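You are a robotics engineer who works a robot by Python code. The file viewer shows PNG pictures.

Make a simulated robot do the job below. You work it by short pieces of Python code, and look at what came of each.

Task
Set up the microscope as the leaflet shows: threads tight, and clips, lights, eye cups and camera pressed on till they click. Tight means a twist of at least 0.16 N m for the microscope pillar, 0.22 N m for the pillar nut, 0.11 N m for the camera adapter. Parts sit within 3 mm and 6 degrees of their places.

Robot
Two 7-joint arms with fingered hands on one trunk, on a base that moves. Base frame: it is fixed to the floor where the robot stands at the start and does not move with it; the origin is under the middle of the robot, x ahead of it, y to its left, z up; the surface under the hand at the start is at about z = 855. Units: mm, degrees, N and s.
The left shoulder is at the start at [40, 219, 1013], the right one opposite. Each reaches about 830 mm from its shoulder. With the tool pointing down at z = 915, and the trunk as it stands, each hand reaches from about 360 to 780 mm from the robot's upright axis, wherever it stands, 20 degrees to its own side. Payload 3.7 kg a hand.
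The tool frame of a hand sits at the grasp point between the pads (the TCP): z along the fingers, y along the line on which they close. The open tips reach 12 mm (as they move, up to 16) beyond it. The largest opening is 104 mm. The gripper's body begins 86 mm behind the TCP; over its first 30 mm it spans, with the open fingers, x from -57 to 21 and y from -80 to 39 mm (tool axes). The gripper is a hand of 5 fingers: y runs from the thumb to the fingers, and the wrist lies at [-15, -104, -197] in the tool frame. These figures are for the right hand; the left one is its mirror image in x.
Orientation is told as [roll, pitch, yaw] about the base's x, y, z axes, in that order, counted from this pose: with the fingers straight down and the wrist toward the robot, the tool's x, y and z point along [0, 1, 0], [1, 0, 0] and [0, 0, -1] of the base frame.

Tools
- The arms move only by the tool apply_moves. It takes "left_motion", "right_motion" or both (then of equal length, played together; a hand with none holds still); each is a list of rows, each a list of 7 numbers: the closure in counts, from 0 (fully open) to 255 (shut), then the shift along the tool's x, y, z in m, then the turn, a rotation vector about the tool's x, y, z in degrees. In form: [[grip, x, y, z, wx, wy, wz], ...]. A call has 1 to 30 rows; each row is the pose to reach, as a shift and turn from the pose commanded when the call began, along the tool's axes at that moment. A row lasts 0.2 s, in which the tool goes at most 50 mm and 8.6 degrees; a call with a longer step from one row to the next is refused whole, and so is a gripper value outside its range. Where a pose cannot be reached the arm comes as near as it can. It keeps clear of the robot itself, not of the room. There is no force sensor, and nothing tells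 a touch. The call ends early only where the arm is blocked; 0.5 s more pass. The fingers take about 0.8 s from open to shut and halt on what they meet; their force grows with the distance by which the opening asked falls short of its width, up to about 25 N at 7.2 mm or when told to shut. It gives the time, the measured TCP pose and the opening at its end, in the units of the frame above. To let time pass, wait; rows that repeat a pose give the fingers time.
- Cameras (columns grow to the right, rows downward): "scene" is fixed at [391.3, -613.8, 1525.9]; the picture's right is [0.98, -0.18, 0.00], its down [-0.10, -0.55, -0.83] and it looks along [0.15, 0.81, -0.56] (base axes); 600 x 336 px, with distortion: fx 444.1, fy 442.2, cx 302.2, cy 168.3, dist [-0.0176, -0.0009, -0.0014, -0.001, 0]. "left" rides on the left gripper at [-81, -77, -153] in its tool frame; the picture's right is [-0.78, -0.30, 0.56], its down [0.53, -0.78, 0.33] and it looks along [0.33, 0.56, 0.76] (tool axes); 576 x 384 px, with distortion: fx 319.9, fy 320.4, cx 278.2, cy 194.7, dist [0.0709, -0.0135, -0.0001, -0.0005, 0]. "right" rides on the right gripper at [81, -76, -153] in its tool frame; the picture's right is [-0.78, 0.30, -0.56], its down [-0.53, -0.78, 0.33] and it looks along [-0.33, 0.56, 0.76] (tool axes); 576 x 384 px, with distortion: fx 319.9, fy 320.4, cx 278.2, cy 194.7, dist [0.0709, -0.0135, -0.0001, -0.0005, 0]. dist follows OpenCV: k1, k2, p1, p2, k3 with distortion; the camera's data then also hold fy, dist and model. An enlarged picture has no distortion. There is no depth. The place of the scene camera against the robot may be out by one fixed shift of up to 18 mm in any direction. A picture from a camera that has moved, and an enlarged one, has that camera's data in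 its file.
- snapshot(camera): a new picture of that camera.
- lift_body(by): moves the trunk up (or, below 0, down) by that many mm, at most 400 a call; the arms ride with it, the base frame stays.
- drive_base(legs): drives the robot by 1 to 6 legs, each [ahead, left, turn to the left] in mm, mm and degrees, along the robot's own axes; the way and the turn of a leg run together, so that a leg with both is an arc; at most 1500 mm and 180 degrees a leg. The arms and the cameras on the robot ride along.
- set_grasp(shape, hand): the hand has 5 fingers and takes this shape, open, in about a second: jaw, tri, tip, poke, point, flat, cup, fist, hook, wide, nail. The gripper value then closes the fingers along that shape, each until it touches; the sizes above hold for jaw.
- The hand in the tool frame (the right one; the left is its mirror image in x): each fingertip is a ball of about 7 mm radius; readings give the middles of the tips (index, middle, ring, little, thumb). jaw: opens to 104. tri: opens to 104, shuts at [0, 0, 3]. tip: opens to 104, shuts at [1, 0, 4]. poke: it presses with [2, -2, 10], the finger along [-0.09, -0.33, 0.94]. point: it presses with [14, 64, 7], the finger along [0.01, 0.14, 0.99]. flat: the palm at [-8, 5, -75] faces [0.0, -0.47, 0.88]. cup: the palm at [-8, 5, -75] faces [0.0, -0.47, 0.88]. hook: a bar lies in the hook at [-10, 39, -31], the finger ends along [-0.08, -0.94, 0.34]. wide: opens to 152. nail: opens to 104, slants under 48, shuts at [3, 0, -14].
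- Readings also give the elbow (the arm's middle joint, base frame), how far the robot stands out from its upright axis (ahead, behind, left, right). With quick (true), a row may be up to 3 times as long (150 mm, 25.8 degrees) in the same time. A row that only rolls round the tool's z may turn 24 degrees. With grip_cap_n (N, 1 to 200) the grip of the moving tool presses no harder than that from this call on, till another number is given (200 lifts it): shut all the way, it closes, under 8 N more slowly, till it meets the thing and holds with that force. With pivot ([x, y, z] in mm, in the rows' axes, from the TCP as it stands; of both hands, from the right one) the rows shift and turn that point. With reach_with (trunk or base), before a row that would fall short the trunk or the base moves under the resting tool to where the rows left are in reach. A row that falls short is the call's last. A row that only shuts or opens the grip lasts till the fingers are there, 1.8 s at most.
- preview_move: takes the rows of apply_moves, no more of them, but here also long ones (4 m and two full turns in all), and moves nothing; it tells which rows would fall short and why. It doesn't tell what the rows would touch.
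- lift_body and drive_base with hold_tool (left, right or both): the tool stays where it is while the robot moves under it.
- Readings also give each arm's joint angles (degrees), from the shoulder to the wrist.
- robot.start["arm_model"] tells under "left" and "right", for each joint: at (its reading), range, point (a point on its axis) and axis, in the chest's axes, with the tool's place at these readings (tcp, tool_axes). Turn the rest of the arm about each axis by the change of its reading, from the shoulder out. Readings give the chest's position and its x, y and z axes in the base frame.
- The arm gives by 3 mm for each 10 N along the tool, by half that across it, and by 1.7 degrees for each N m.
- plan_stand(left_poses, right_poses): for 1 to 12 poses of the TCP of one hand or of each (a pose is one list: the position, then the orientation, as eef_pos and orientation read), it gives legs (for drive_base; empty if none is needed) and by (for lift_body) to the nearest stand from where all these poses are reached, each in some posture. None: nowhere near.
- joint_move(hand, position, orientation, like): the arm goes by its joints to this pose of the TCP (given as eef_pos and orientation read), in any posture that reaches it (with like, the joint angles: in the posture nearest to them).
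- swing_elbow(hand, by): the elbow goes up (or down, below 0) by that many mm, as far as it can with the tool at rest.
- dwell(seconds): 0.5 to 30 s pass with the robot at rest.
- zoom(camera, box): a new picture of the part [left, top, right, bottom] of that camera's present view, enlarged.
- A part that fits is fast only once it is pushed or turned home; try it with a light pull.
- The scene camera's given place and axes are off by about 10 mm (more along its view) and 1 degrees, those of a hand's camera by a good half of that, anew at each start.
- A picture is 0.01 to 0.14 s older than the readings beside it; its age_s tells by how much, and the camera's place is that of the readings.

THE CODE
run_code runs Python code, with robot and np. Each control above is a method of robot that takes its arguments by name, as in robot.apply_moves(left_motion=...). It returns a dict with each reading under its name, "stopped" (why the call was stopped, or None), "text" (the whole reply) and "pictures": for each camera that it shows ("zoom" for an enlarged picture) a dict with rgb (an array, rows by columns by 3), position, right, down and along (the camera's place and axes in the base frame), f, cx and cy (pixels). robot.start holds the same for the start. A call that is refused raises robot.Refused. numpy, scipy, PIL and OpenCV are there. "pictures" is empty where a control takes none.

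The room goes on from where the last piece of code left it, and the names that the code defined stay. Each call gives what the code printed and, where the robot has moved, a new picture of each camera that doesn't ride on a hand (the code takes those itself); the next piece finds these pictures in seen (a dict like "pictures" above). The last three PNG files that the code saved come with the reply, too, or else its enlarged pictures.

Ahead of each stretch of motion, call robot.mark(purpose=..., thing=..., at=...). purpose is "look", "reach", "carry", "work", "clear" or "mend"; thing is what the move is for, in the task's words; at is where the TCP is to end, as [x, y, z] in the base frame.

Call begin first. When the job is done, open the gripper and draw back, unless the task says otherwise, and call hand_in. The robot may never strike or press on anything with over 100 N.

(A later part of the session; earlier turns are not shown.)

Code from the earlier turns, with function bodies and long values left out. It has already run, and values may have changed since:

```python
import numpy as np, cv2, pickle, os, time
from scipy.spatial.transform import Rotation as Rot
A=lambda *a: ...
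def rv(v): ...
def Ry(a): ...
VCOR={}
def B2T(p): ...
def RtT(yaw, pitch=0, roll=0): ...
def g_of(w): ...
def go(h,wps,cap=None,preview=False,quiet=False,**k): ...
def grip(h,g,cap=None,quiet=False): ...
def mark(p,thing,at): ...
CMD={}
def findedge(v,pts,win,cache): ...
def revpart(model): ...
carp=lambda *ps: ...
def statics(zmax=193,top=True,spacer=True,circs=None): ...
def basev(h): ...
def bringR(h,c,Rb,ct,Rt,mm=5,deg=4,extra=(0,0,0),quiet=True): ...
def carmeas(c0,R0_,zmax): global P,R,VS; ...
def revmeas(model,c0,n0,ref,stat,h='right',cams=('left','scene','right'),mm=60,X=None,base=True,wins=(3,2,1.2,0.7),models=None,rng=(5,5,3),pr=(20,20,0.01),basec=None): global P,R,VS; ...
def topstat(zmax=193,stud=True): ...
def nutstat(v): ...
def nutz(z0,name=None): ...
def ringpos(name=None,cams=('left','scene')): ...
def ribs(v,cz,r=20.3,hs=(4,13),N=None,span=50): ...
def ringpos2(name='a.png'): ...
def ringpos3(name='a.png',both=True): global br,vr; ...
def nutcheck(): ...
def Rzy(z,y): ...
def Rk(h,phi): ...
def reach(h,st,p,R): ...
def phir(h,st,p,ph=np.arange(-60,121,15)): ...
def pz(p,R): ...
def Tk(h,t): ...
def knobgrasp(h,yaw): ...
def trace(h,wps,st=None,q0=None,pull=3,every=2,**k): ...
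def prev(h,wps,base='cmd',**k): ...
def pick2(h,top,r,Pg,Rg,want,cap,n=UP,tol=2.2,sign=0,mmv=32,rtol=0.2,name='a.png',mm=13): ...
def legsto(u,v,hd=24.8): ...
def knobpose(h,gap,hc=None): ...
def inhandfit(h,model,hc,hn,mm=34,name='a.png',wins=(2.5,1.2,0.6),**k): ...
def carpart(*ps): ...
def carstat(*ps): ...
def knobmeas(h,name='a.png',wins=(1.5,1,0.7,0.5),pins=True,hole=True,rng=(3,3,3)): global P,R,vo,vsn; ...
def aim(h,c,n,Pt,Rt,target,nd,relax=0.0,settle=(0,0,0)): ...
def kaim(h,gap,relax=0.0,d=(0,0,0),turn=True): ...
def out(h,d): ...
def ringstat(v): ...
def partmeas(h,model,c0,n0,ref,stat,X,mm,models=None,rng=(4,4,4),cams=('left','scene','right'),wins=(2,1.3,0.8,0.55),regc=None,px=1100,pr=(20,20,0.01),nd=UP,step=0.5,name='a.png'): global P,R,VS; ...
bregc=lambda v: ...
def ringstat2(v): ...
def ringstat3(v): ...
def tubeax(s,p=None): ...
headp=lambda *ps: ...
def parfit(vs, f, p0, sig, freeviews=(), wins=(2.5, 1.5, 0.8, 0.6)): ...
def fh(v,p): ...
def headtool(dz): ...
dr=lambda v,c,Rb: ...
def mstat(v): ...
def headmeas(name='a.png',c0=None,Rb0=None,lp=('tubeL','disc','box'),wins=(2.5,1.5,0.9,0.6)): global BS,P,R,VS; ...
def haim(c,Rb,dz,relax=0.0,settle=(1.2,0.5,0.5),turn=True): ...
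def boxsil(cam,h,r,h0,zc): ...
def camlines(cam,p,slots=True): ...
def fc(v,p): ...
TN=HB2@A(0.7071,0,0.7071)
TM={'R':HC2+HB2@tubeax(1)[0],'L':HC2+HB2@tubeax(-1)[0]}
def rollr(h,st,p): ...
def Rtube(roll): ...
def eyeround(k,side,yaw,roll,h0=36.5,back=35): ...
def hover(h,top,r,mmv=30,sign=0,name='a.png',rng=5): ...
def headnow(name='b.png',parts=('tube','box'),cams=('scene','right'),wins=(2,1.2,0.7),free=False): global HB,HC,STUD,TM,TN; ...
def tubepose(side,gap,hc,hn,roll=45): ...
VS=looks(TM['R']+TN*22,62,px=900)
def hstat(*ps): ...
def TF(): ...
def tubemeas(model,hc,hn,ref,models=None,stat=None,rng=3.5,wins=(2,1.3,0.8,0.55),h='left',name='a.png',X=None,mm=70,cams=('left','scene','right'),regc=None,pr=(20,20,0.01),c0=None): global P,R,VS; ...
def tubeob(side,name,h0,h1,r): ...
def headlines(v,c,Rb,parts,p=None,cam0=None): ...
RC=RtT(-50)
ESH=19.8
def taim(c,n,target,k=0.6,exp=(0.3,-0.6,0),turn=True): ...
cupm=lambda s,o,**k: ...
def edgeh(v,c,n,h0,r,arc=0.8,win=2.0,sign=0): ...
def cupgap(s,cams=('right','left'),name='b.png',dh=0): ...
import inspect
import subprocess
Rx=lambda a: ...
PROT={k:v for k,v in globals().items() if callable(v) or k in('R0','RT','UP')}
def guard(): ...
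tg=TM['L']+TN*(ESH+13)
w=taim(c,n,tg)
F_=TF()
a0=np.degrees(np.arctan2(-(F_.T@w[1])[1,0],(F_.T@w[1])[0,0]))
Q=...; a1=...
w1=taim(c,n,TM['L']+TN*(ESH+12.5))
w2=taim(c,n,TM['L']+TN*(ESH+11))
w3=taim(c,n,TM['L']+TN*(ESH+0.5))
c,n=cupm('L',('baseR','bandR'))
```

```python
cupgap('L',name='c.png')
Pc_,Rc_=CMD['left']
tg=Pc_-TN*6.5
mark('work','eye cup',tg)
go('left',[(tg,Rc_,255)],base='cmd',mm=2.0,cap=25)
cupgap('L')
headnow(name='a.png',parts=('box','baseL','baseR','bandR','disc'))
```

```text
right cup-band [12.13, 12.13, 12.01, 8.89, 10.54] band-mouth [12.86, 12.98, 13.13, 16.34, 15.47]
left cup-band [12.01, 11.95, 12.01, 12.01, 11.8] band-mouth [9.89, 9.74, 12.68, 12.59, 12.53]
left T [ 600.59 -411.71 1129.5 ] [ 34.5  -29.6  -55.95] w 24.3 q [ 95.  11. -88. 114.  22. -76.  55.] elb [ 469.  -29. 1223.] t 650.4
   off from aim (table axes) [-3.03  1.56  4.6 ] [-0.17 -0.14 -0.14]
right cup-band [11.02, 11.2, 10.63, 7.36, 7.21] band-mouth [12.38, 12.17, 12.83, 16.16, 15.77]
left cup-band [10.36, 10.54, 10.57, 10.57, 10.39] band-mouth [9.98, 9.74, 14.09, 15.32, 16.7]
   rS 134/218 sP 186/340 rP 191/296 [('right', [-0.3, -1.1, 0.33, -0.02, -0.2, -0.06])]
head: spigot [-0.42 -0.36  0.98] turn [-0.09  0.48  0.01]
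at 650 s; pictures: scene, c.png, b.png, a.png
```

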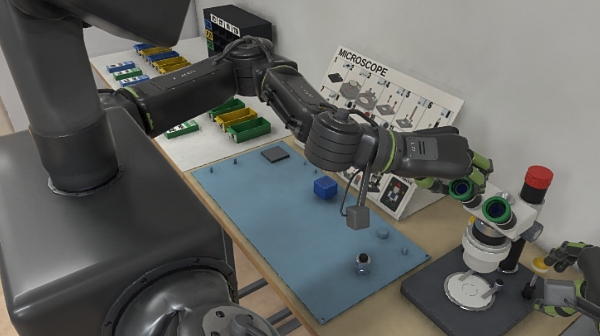

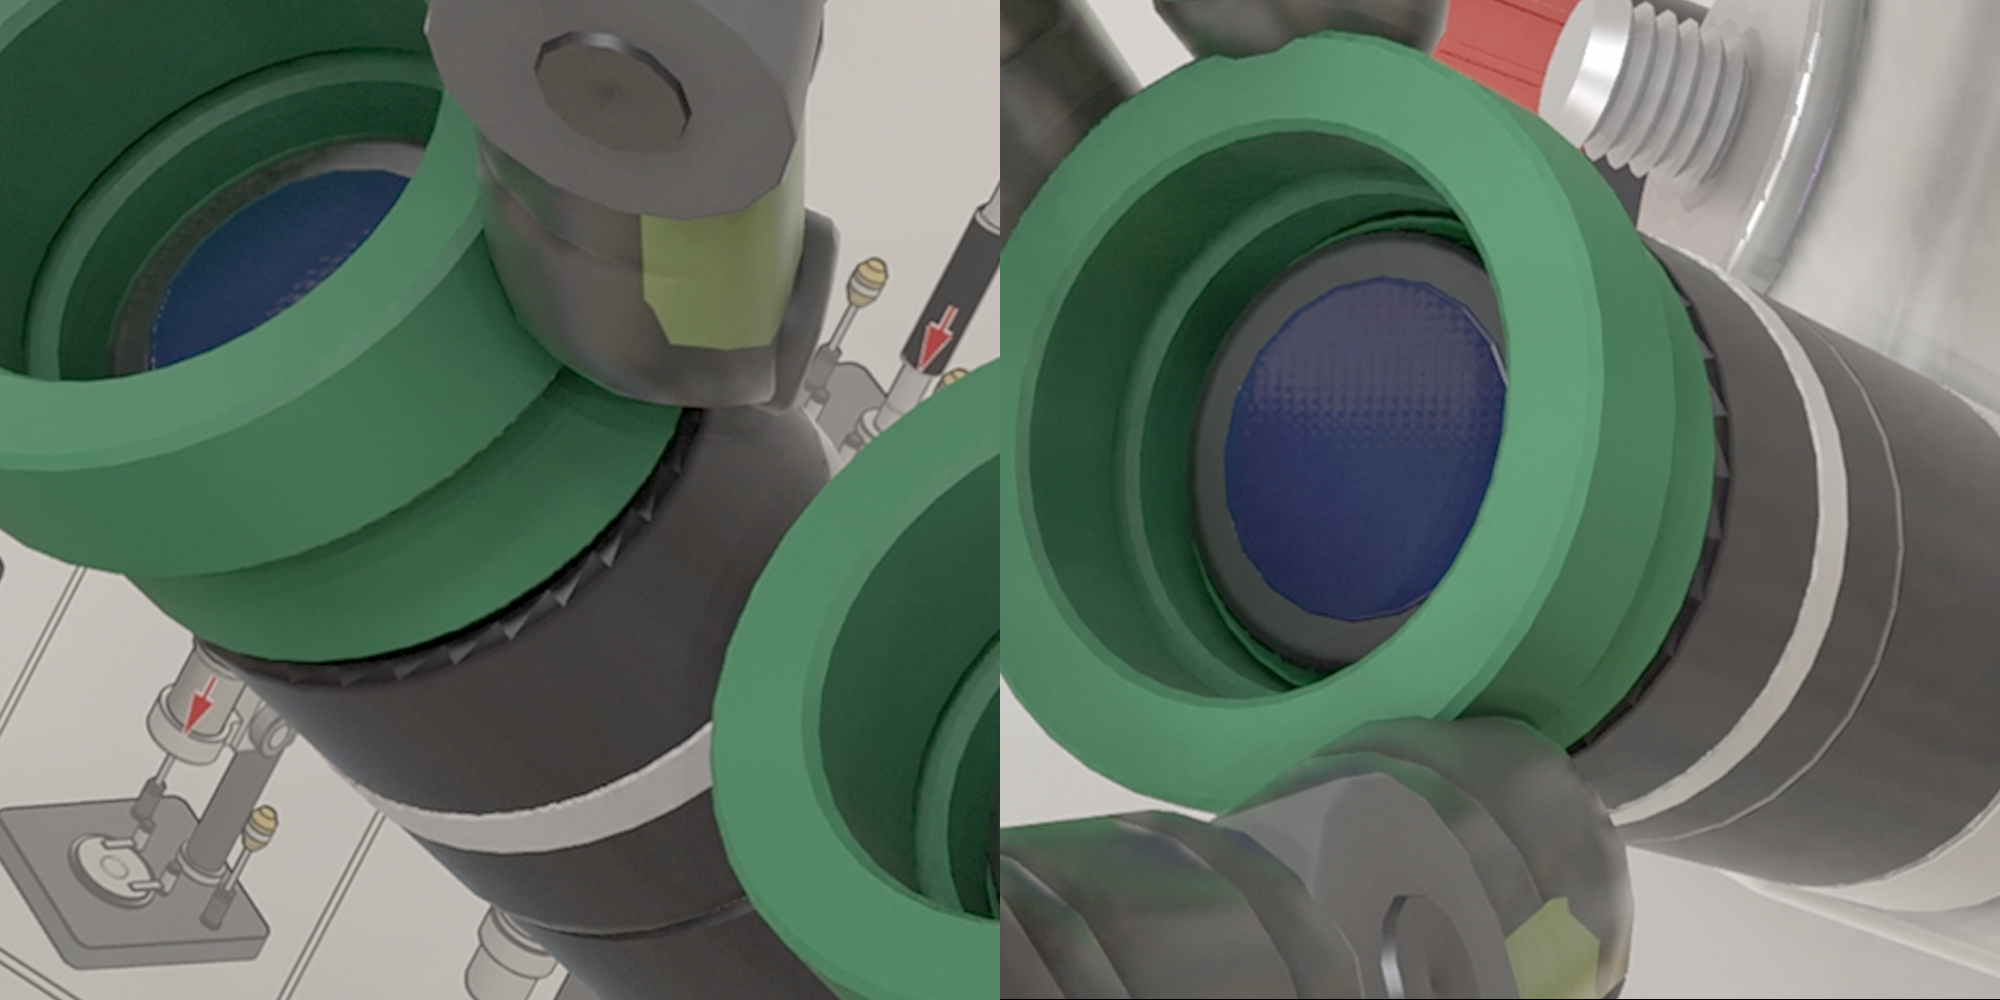

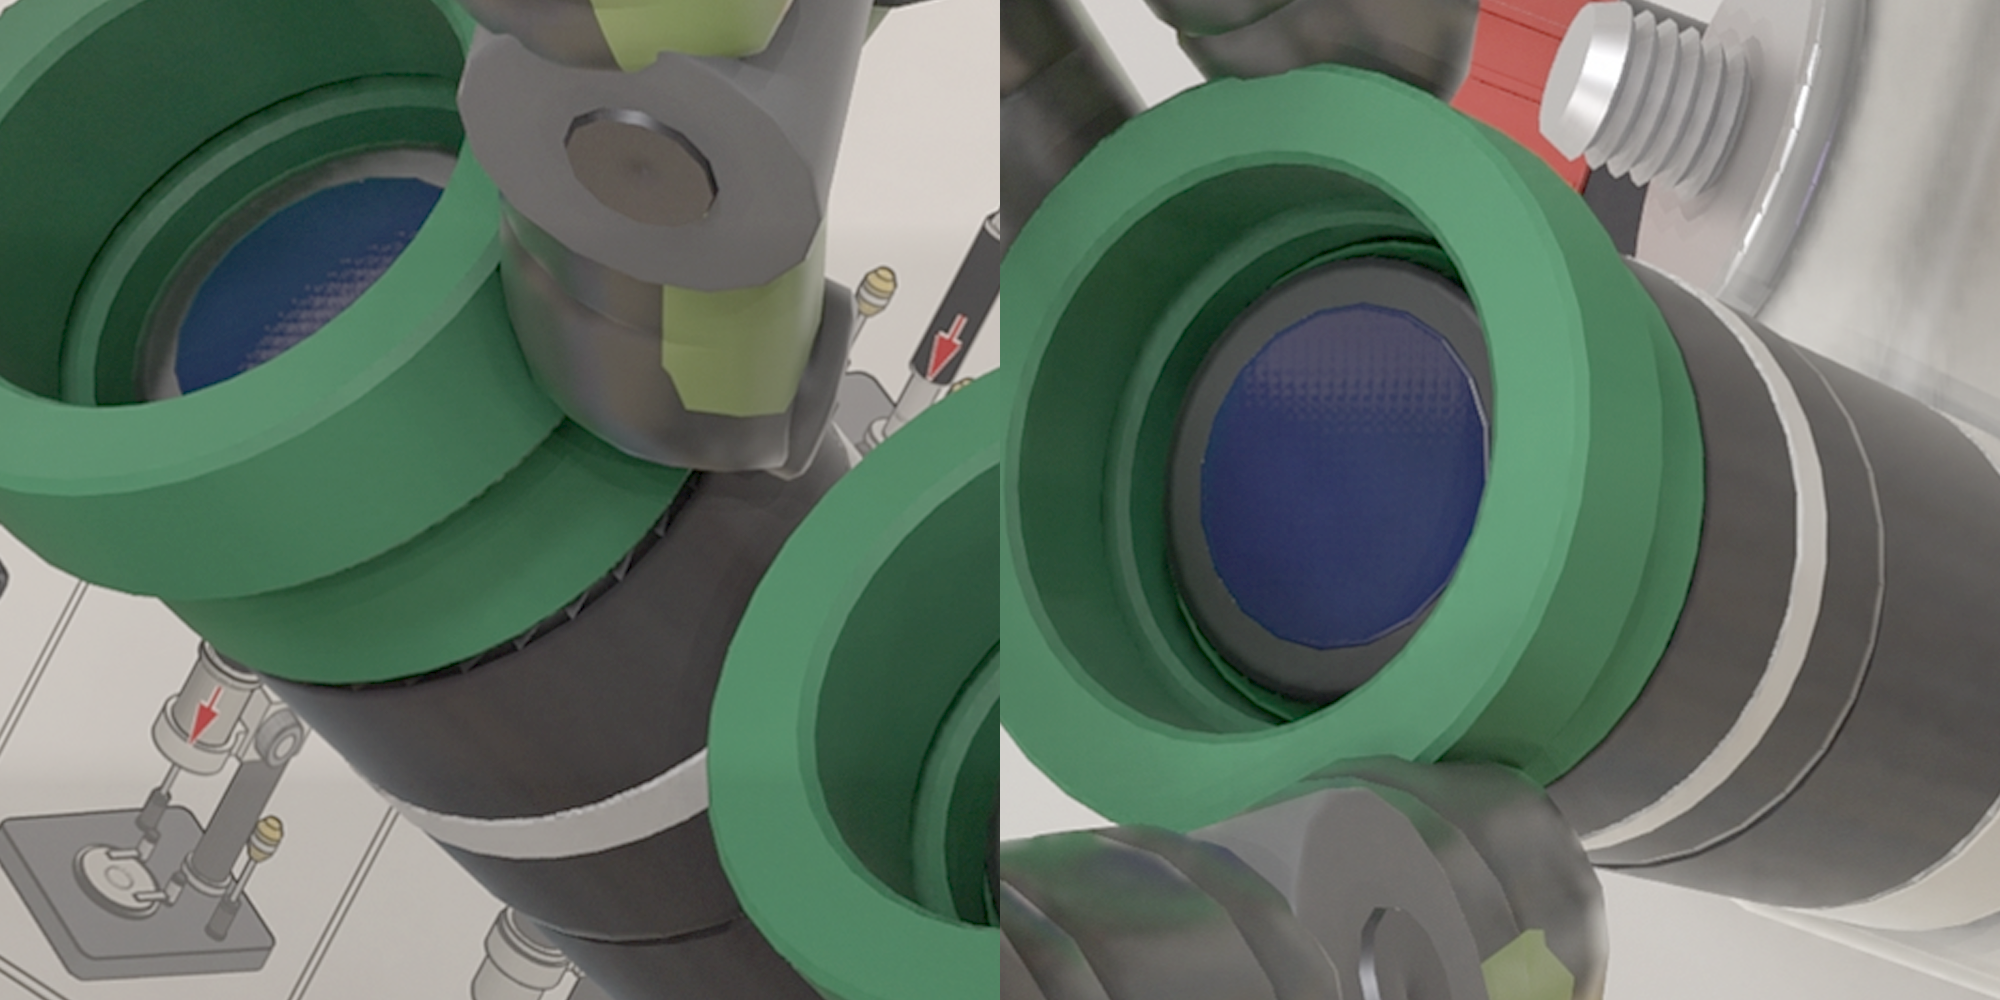

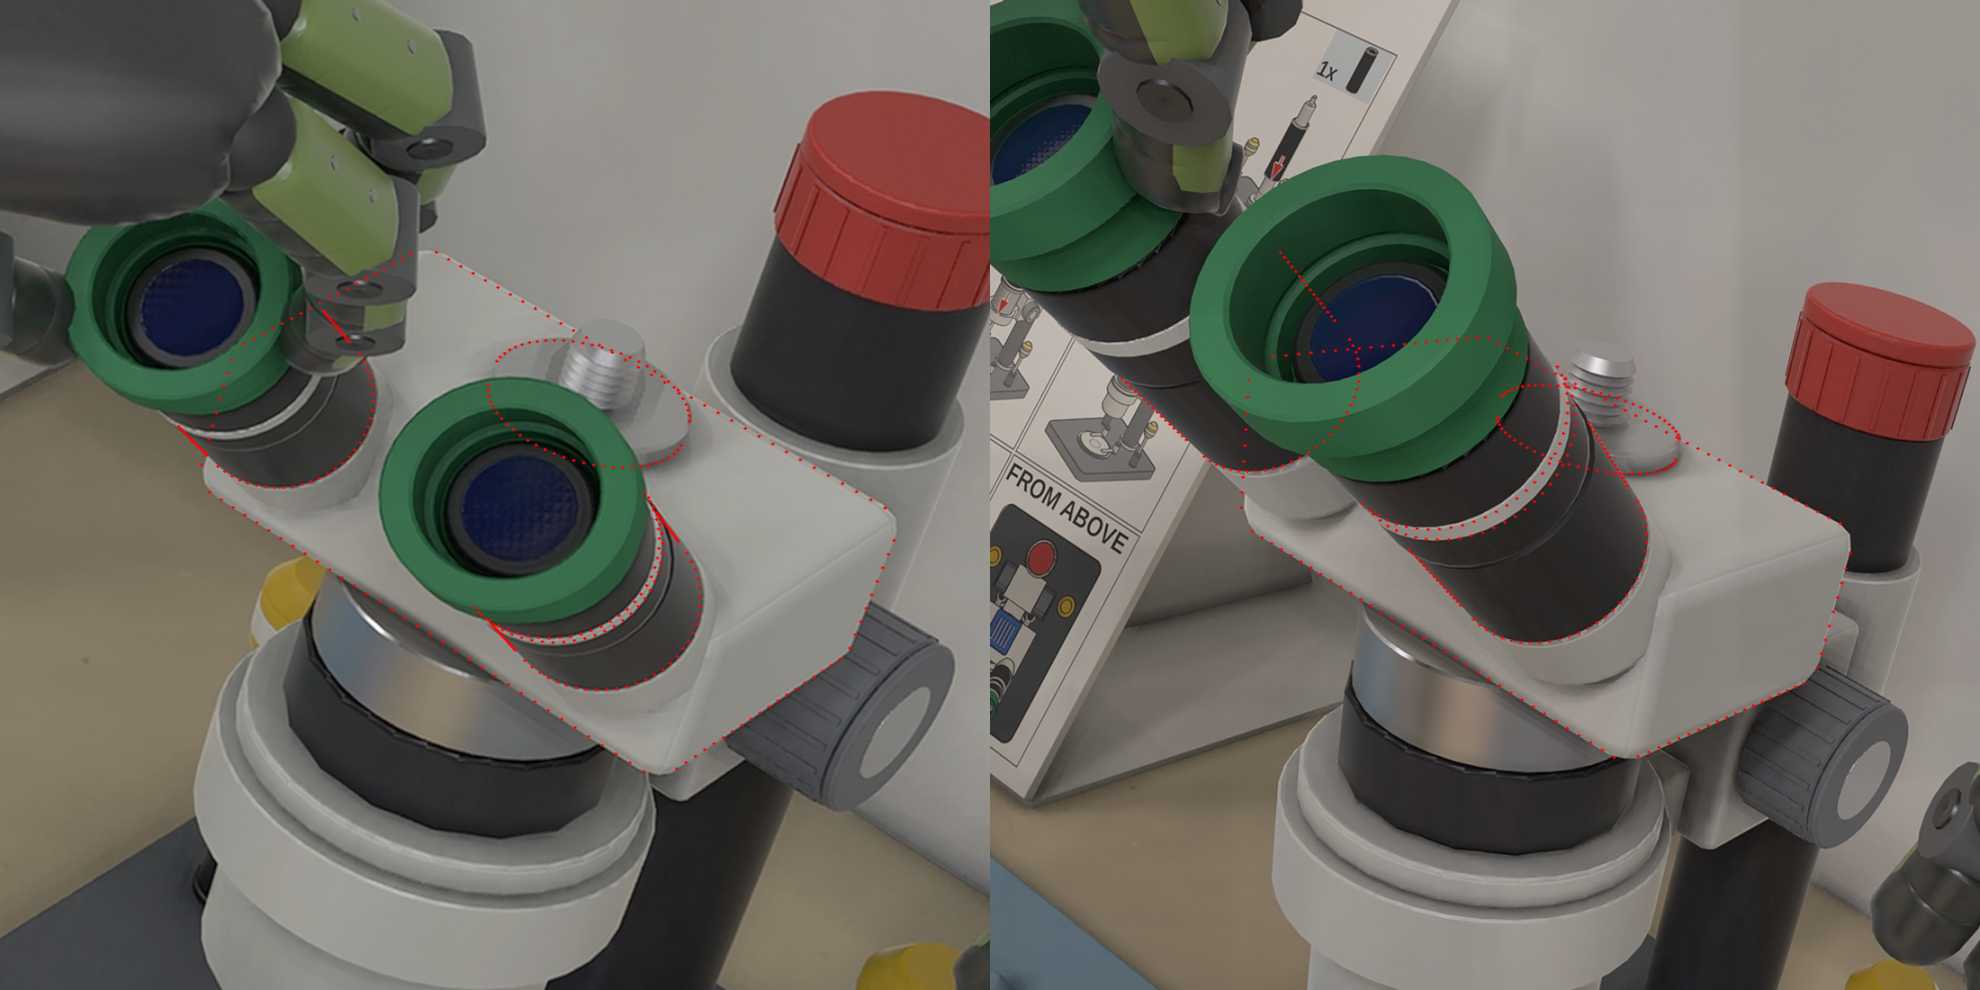

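```python
Pc_,Rc_=CMD['left']
tg=Pc_+TN*8.6
mark('work','eye cup',tg)
go('left',[(tg,Rc_,255)],base='cmd',mm=2.5)
cupgap('L')
```

```text
left T [ 598.21 -411.61 1131.9 ] [ 34.4  -29.3  -55.95] w 22.4 q [ 95.  11. -88. 115.  22. -77.  54.] elb [ 466.  -29. 1227.] t 651.9
   off from aim (table axes) [0.62 1.65 0.87] [ 0.02  0.1  -0.19]
right cup-band [11.08, 11.14, 9.01, 7.36, 8.44] band-mouth [11.48, 12.14, 14.78, 17.06, 16.13]
left cup-band [12.34, 10.75, 10.66, 10.39, 9.73] band-mouth [11.63, 11.39, 13.64, 14.39, 15.44]
at 652 s; pictures: scene, b.png
```

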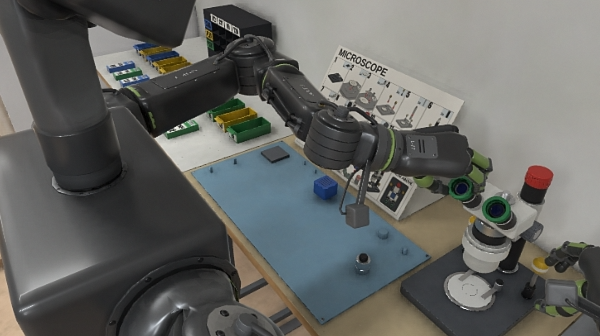

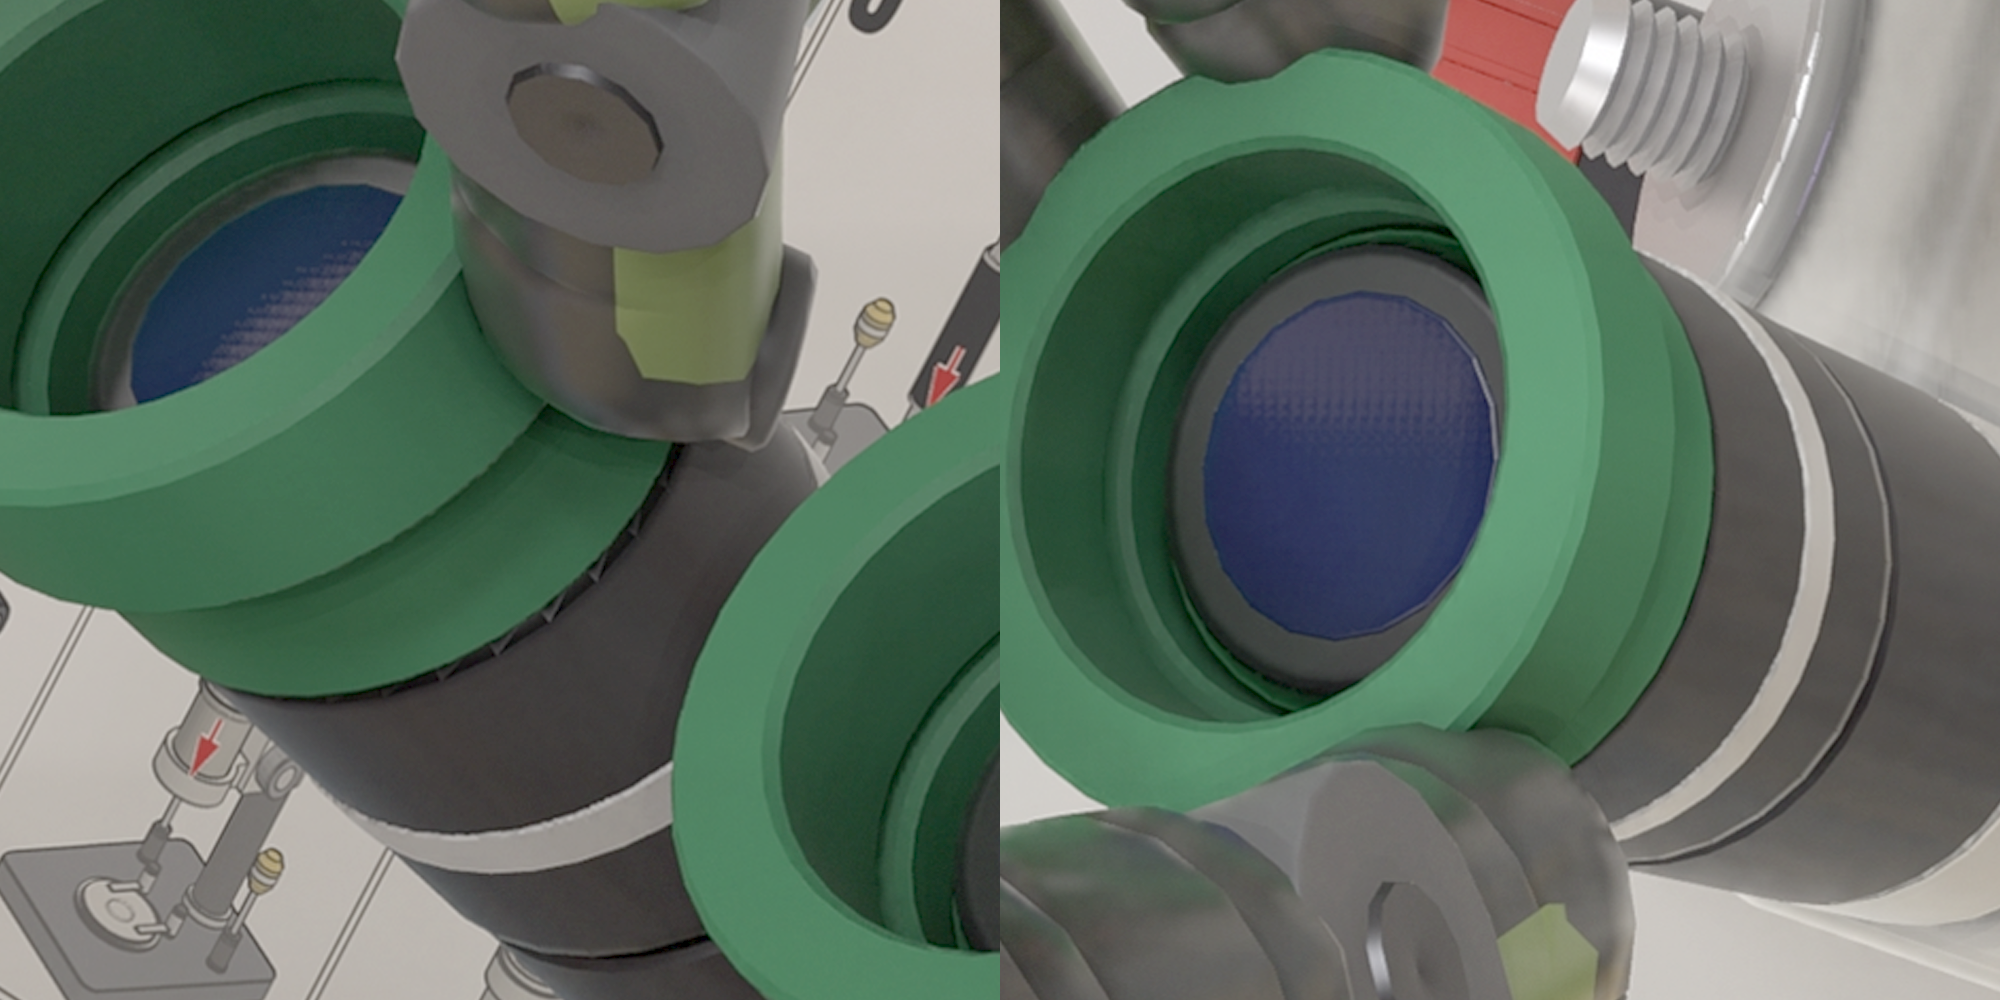

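```python
Pc_,Rc_=CMD['left']
tg=Pc_-TN*3.6
mark('work','eye cup',tg)
go('left',[(tg,Rc_,255)],base='cmd',mm=2.5)
cupgap('L')
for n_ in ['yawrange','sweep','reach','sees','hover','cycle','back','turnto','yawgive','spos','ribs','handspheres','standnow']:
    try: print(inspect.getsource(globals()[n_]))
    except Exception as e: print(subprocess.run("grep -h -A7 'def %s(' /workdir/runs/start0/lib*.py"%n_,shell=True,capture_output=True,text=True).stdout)
```

```text
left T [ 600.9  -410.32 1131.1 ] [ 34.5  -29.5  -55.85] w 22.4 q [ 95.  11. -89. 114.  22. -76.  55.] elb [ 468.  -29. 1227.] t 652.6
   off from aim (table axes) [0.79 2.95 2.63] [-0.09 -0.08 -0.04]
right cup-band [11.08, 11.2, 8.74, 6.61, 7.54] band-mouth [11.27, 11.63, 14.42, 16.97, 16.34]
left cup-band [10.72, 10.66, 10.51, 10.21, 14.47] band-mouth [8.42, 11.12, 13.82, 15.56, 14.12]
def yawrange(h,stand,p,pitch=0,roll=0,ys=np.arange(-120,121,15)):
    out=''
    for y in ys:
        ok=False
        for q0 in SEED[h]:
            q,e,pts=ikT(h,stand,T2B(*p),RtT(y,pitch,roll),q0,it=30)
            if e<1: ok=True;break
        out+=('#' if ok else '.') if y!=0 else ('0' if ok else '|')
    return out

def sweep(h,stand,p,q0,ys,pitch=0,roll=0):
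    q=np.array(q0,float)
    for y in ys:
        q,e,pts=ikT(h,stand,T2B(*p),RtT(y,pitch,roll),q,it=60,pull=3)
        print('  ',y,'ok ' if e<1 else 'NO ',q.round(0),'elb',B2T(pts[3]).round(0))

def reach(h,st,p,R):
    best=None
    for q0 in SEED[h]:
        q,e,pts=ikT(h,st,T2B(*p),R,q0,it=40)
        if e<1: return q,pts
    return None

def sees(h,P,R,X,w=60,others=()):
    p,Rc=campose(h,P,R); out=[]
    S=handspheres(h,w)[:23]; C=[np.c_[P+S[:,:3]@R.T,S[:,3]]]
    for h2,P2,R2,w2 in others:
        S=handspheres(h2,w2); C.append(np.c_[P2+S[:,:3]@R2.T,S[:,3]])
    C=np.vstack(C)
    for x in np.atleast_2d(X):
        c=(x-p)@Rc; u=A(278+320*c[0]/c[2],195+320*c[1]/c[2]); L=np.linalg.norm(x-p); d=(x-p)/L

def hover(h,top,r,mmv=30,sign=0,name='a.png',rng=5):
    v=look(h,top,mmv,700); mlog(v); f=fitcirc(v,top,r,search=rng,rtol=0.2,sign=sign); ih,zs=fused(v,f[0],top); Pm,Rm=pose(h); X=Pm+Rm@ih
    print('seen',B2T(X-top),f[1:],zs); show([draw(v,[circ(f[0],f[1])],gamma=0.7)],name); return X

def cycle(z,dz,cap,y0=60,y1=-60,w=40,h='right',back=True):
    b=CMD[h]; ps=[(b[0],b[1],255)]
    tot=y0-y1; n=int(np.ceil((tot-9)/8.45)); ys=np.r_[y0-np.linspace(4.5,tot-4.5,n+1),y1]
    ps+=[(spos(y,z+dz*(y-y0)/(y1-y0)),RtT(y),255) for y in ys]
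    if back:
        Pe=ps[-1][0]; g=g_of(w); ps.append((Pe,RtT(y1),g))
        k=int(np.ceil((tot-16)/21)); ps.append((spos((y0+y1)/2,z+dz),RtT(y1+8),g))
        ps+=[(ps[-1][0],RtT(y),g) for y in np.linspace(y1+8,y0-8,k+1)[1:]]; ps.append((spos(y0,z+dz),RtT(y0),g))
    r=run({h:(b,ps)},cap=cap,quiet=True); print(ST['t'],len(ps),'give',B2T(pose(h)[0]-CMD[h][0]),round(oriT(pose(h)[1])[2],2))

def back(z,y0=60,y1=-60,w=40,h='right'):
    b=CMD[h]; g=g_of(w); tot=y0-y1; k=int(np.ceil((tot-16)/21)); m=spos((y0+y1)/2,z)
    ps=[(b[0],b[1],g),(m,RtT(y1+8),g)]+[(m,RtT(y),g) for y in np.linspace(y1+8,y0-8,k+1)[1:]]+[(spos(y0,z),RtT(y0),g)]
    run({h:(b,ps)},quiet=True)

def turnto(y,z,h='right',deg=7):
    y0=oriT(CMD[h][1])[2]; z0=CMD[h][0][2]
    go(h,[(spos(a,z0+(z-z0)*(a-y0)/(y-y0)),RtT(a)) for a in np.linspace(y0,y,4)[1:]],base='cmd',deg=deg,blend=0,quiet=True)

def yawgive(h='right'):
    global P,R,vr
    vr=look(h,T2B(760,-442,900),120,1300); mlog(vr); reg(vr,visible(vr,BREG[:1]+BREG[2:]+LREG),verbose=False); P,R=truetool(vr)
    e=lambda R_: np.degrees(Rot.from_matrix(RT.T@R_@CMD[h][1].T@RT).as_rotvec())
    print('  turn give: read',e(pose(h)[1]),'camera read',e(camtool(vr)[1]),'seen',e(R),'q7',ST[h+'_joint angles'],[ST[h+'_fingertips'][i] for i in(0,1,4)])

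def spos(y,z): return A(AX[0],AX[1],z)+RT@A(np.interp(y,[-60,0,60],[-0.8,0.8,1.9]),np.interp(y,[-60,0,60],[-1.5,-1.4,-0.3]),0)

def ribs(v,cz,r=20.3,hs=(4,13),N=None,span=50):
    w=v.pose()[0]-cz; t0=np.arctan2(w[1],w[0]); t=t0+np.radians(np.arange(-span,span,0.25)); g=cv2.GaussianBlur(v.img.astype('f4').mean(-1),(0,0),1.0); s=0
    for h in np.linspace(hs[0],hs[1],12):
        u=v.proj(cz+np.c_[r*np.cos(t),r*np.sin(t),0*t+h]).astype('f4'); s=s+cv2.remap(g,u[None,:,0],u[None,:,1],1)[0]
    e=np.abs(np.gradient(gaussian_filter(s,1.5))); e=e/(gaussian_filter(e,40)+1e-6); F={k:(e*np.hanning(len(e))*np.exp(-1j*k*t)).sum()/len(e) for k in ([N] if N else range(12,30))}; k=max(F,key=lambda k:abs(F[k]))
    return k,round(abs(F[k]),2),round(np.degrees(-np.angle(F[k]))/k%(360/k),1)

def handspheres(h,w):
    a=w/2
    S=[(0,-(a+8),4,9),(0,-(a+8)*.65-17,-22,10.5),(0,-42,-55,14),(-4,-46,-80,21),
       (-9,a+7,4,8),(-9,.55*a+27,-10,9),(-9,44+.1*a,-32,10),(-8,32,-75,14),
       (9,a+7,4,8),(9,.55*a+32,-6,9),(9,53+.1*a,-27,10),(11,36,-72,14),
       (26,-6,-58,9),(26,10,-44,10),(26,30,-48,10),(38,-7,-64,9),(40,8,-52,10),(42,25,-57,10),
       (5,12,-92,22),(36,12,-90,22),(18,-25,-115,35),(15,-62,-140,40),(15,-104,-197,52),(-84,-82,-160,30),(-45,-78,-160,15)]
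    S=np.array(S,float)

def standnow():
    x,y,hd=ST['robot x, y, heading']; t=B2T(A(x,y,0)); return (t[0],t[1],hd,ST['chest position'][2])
at 653 s; pictures: scene, b.png
```

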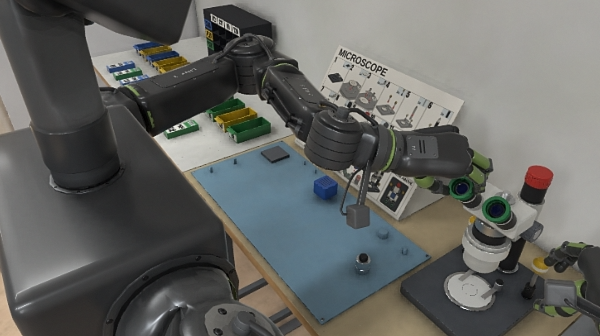

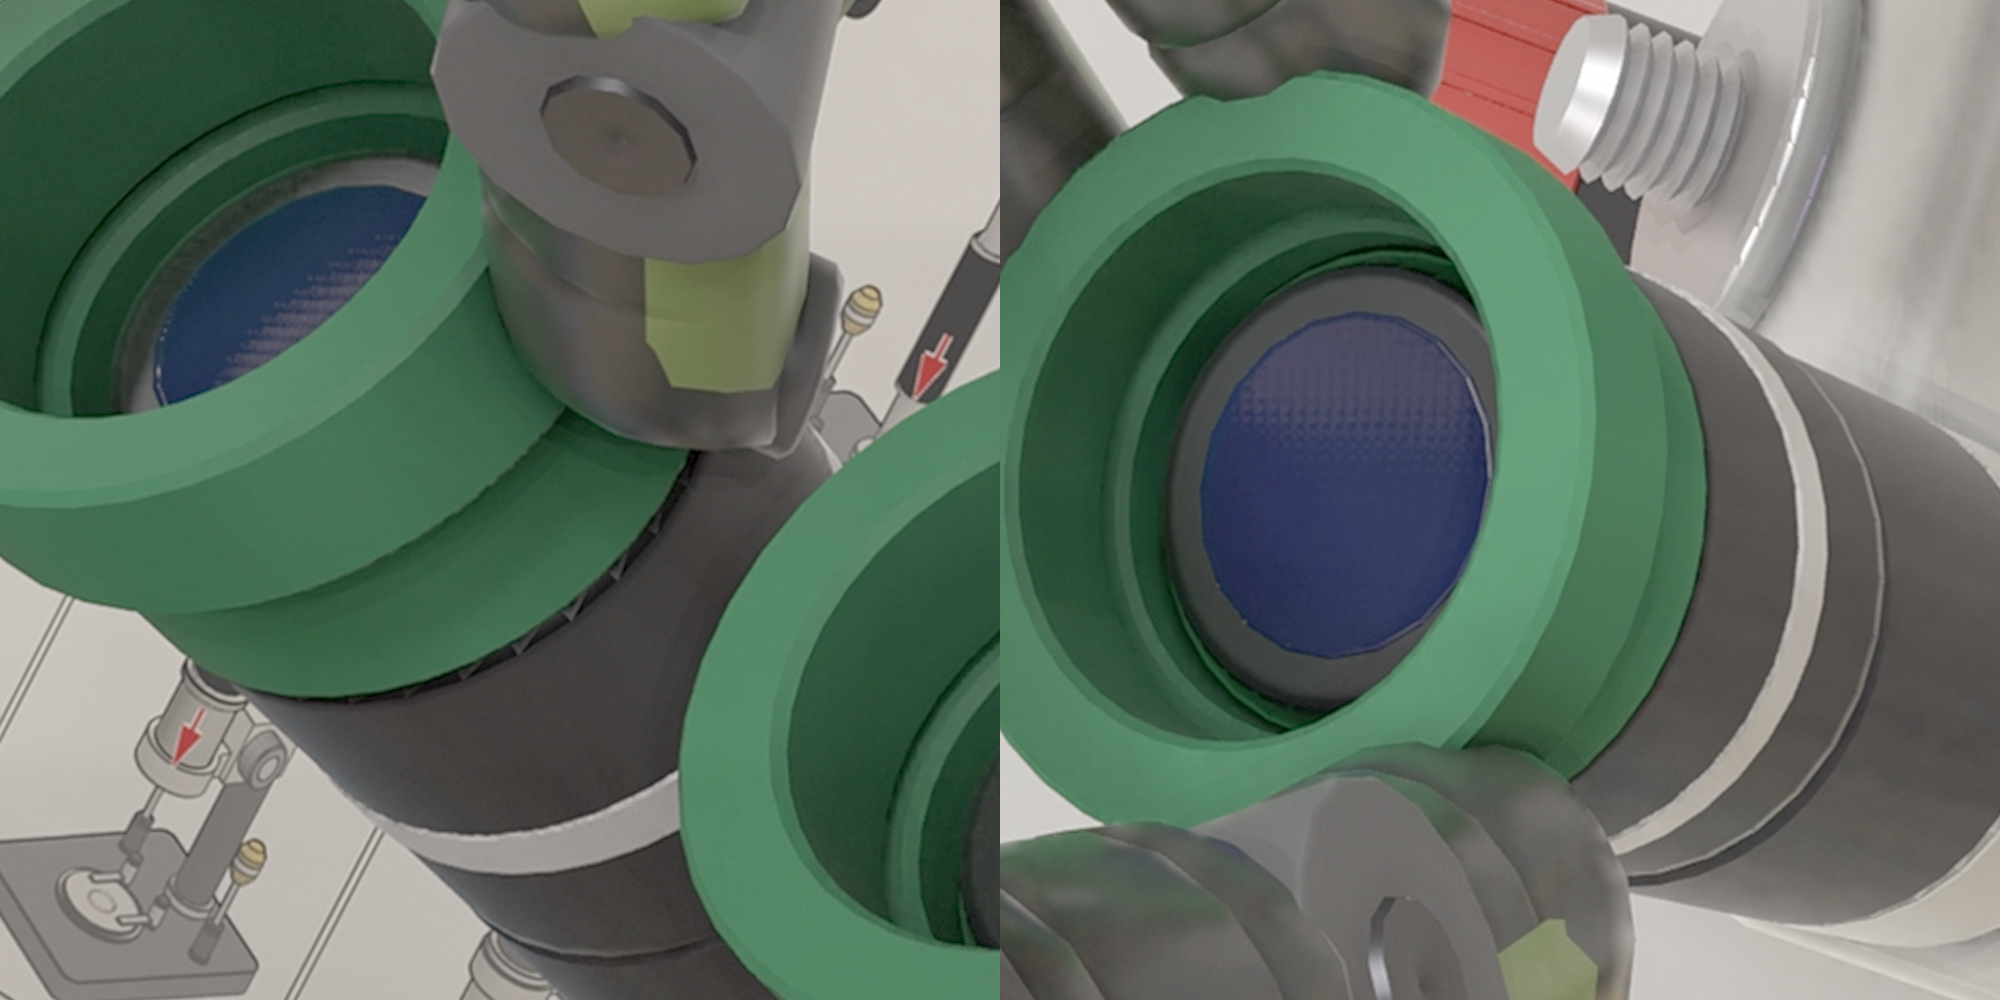

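```python
headnow(name='a.png',parts=('box','baseL','baseR','bandR','disc'))
c,n=cupm('L',('baseR','bandR'),name='b.png')
```

```text
rS 127/216 sP 191/332 rP 186/297 [('right', [0.09, -1.54, 0.79, -0.06, -0.11, 0.06])]
head: spigot [-0.43 -0.39  0.96] turn [-0.05  0.48  0.04]
   lS 233/332 rS 155/217 lP 105/137 sP 48/55 rP 83/121 [('left', [1.11, -1.95, 1.24, 0.02, -0.0, 0.0]), ('right', [-0.02, -1.3, 0.97, -0.0, -0.06, 0.03])]
part (left,up,along) [-0.62  0.21  1.86] tilt [-0.38  0.71] in hand [-1.1  -2.91 15.53] [-0.03  0.   -1.  ] give [ 0.42 -1.83  1.72] [ 2.94 -2.41  1.33]
at 653 s; pictures: a.png, b.png
```

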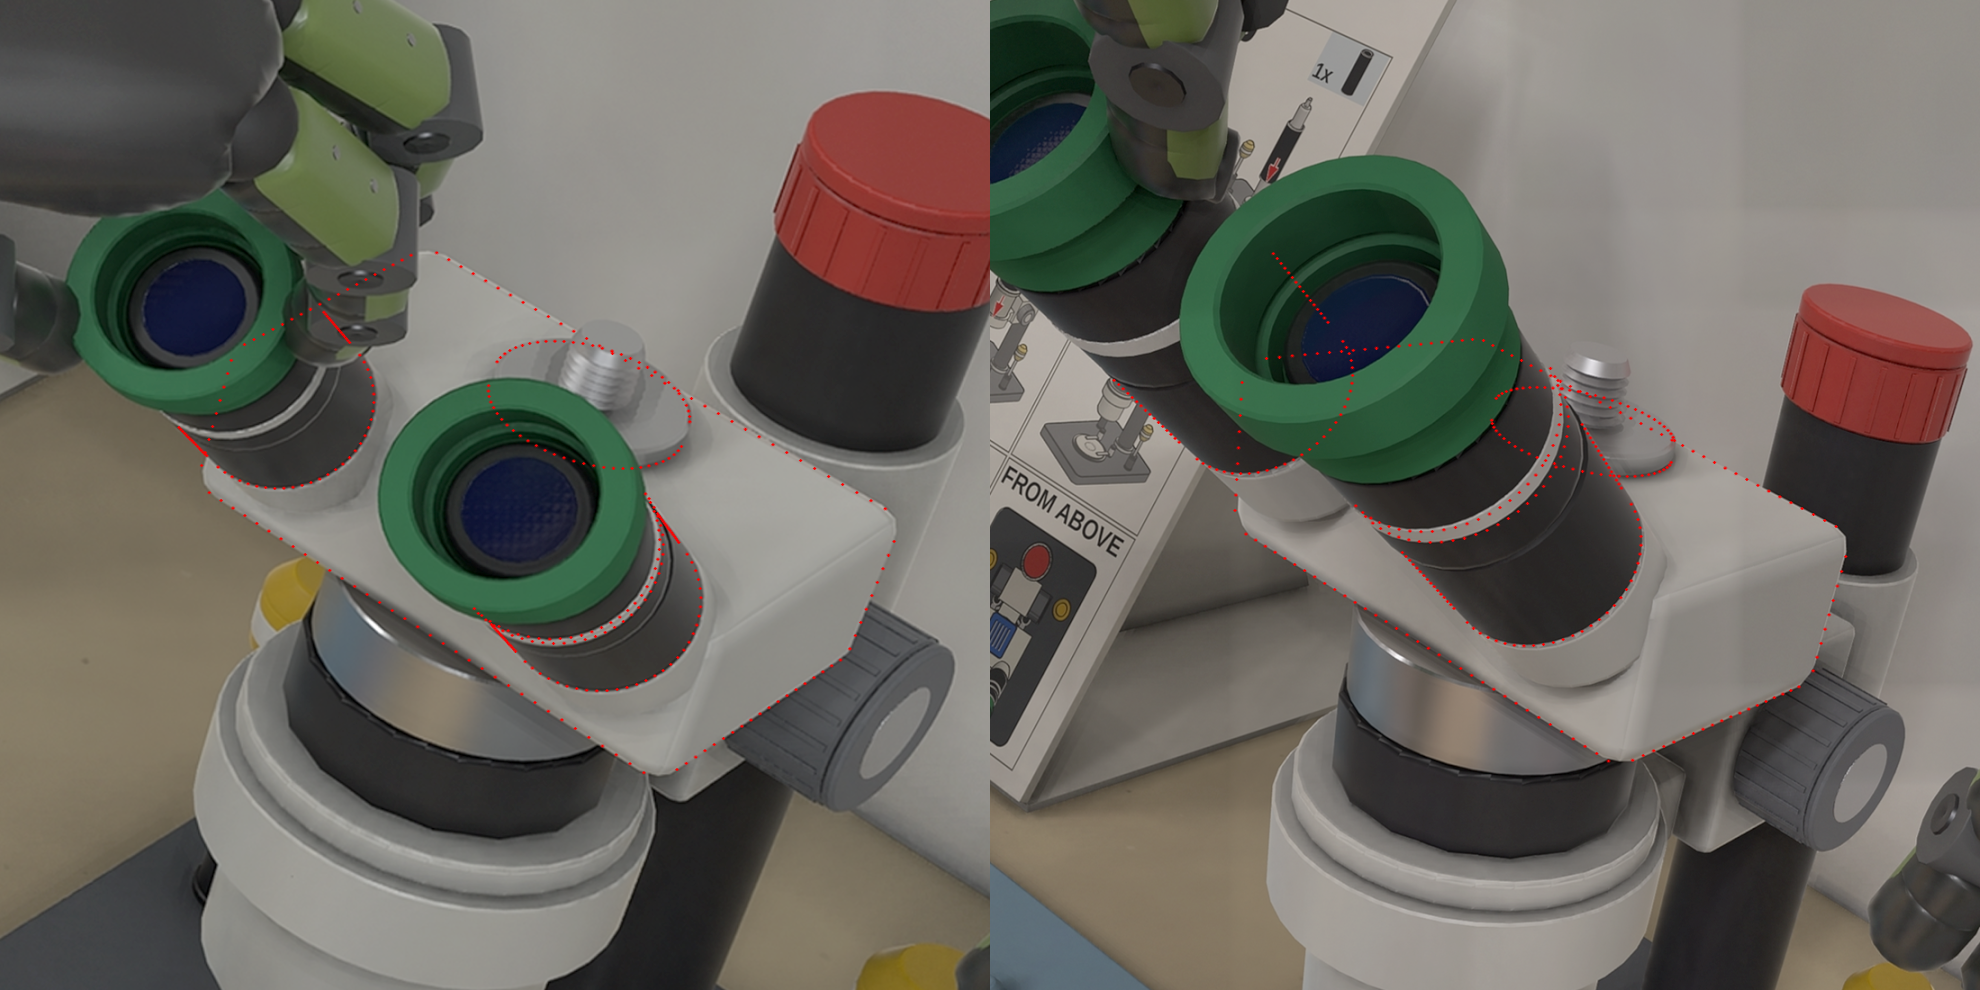

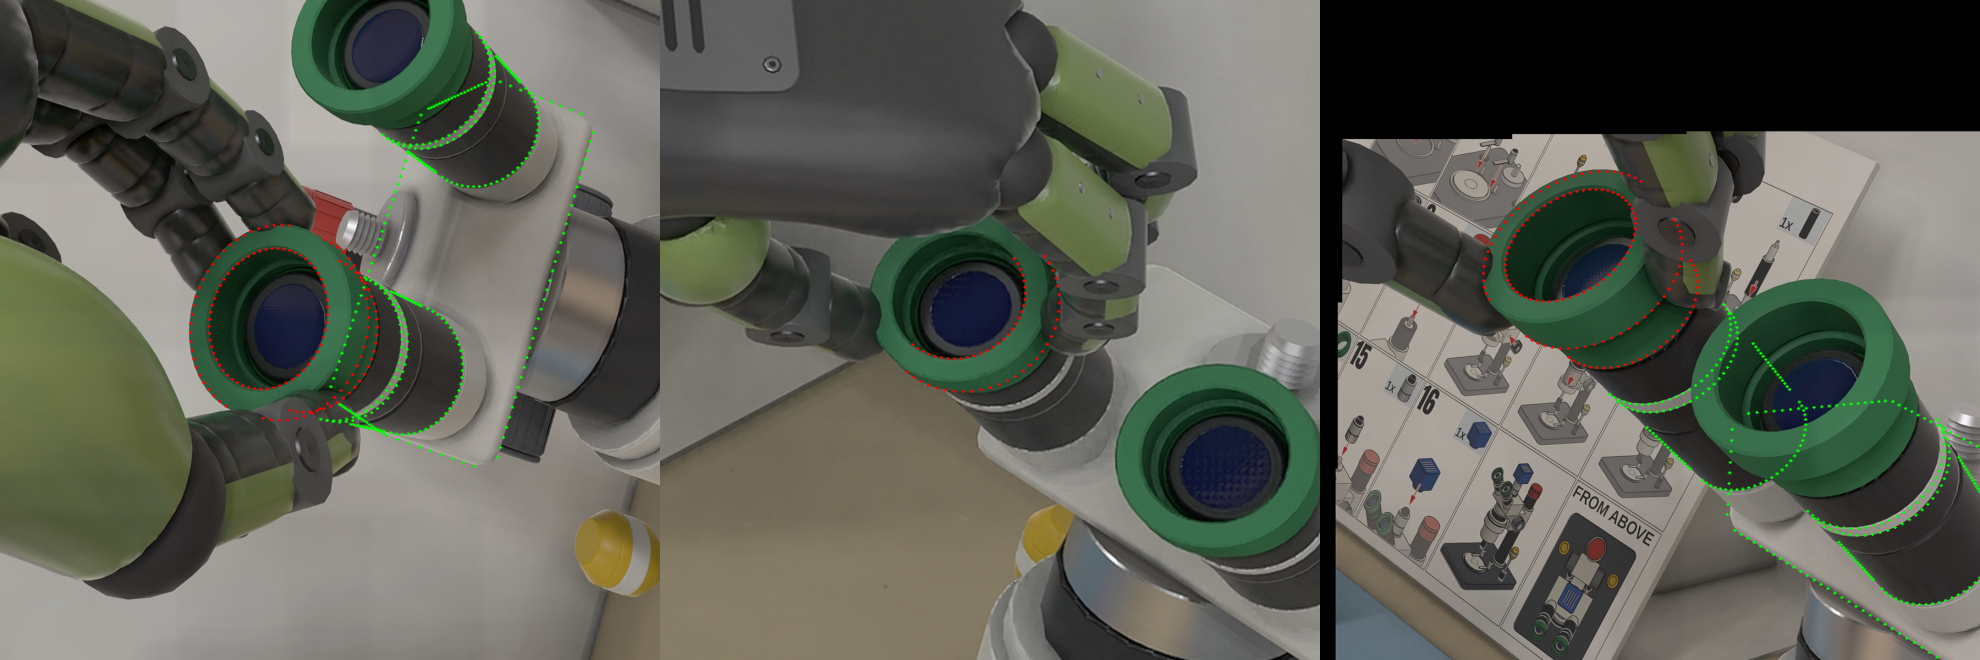

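```python
Pc_,Rc_=CMD['left']; F_=TF()
t1=Pc_+F_@A(0.5,-1.3,0); t2=t1-TN*1.2
mark('work','eye cup',t2)
go('left',[(t1,Rc_,255),(t2,Rc_,255)],base='cmd',mm=1.5,blend=0,cap=14)
mark('clear','eye cup',t2)
grip('left',g_of(50))
cupgap('L')
```

```text
left T [ 601.68 -412.44 1131.6 ] [ 34.5  -29.4  -56.05] w 24.4 q [ 95.  11. -89. 114.  22. -76.  55.] elb [ 468.  -29. 1227.] t 653.5
   off from aim (table axes) [-0.2   0.32  3.08] [-0.01 -0.02 -0.24]
left T [ 603.59 -411.89 1128.1 ] [ 34.3  -29.4  -55.95] w 50.0 q [ 95.  12. -89. 114.  22. -75.  55.] elb [ 469.  -29. 1226.] t 655.0
   tips [[-8.7, 32.4, 4.7], [8.0, 32.4, 3.4], [24.9, -5.9, -57.2], [37.2, -7.7, -62.9], [-0.5, -33.0, 2.8]]
right cup-band [10.93, 11.11, 8.89, 6.55, 7.87] band-mouth [12.95, 13.07, 15.5, 18.14, 17.0]
left cup-band [10.48, 10.54, 10.54, 10.39, 10.21] band-mouth [10.28, 10.16, 13.16, 14.45, 15.83]
at 655 s; pictures: scene, b.png
```

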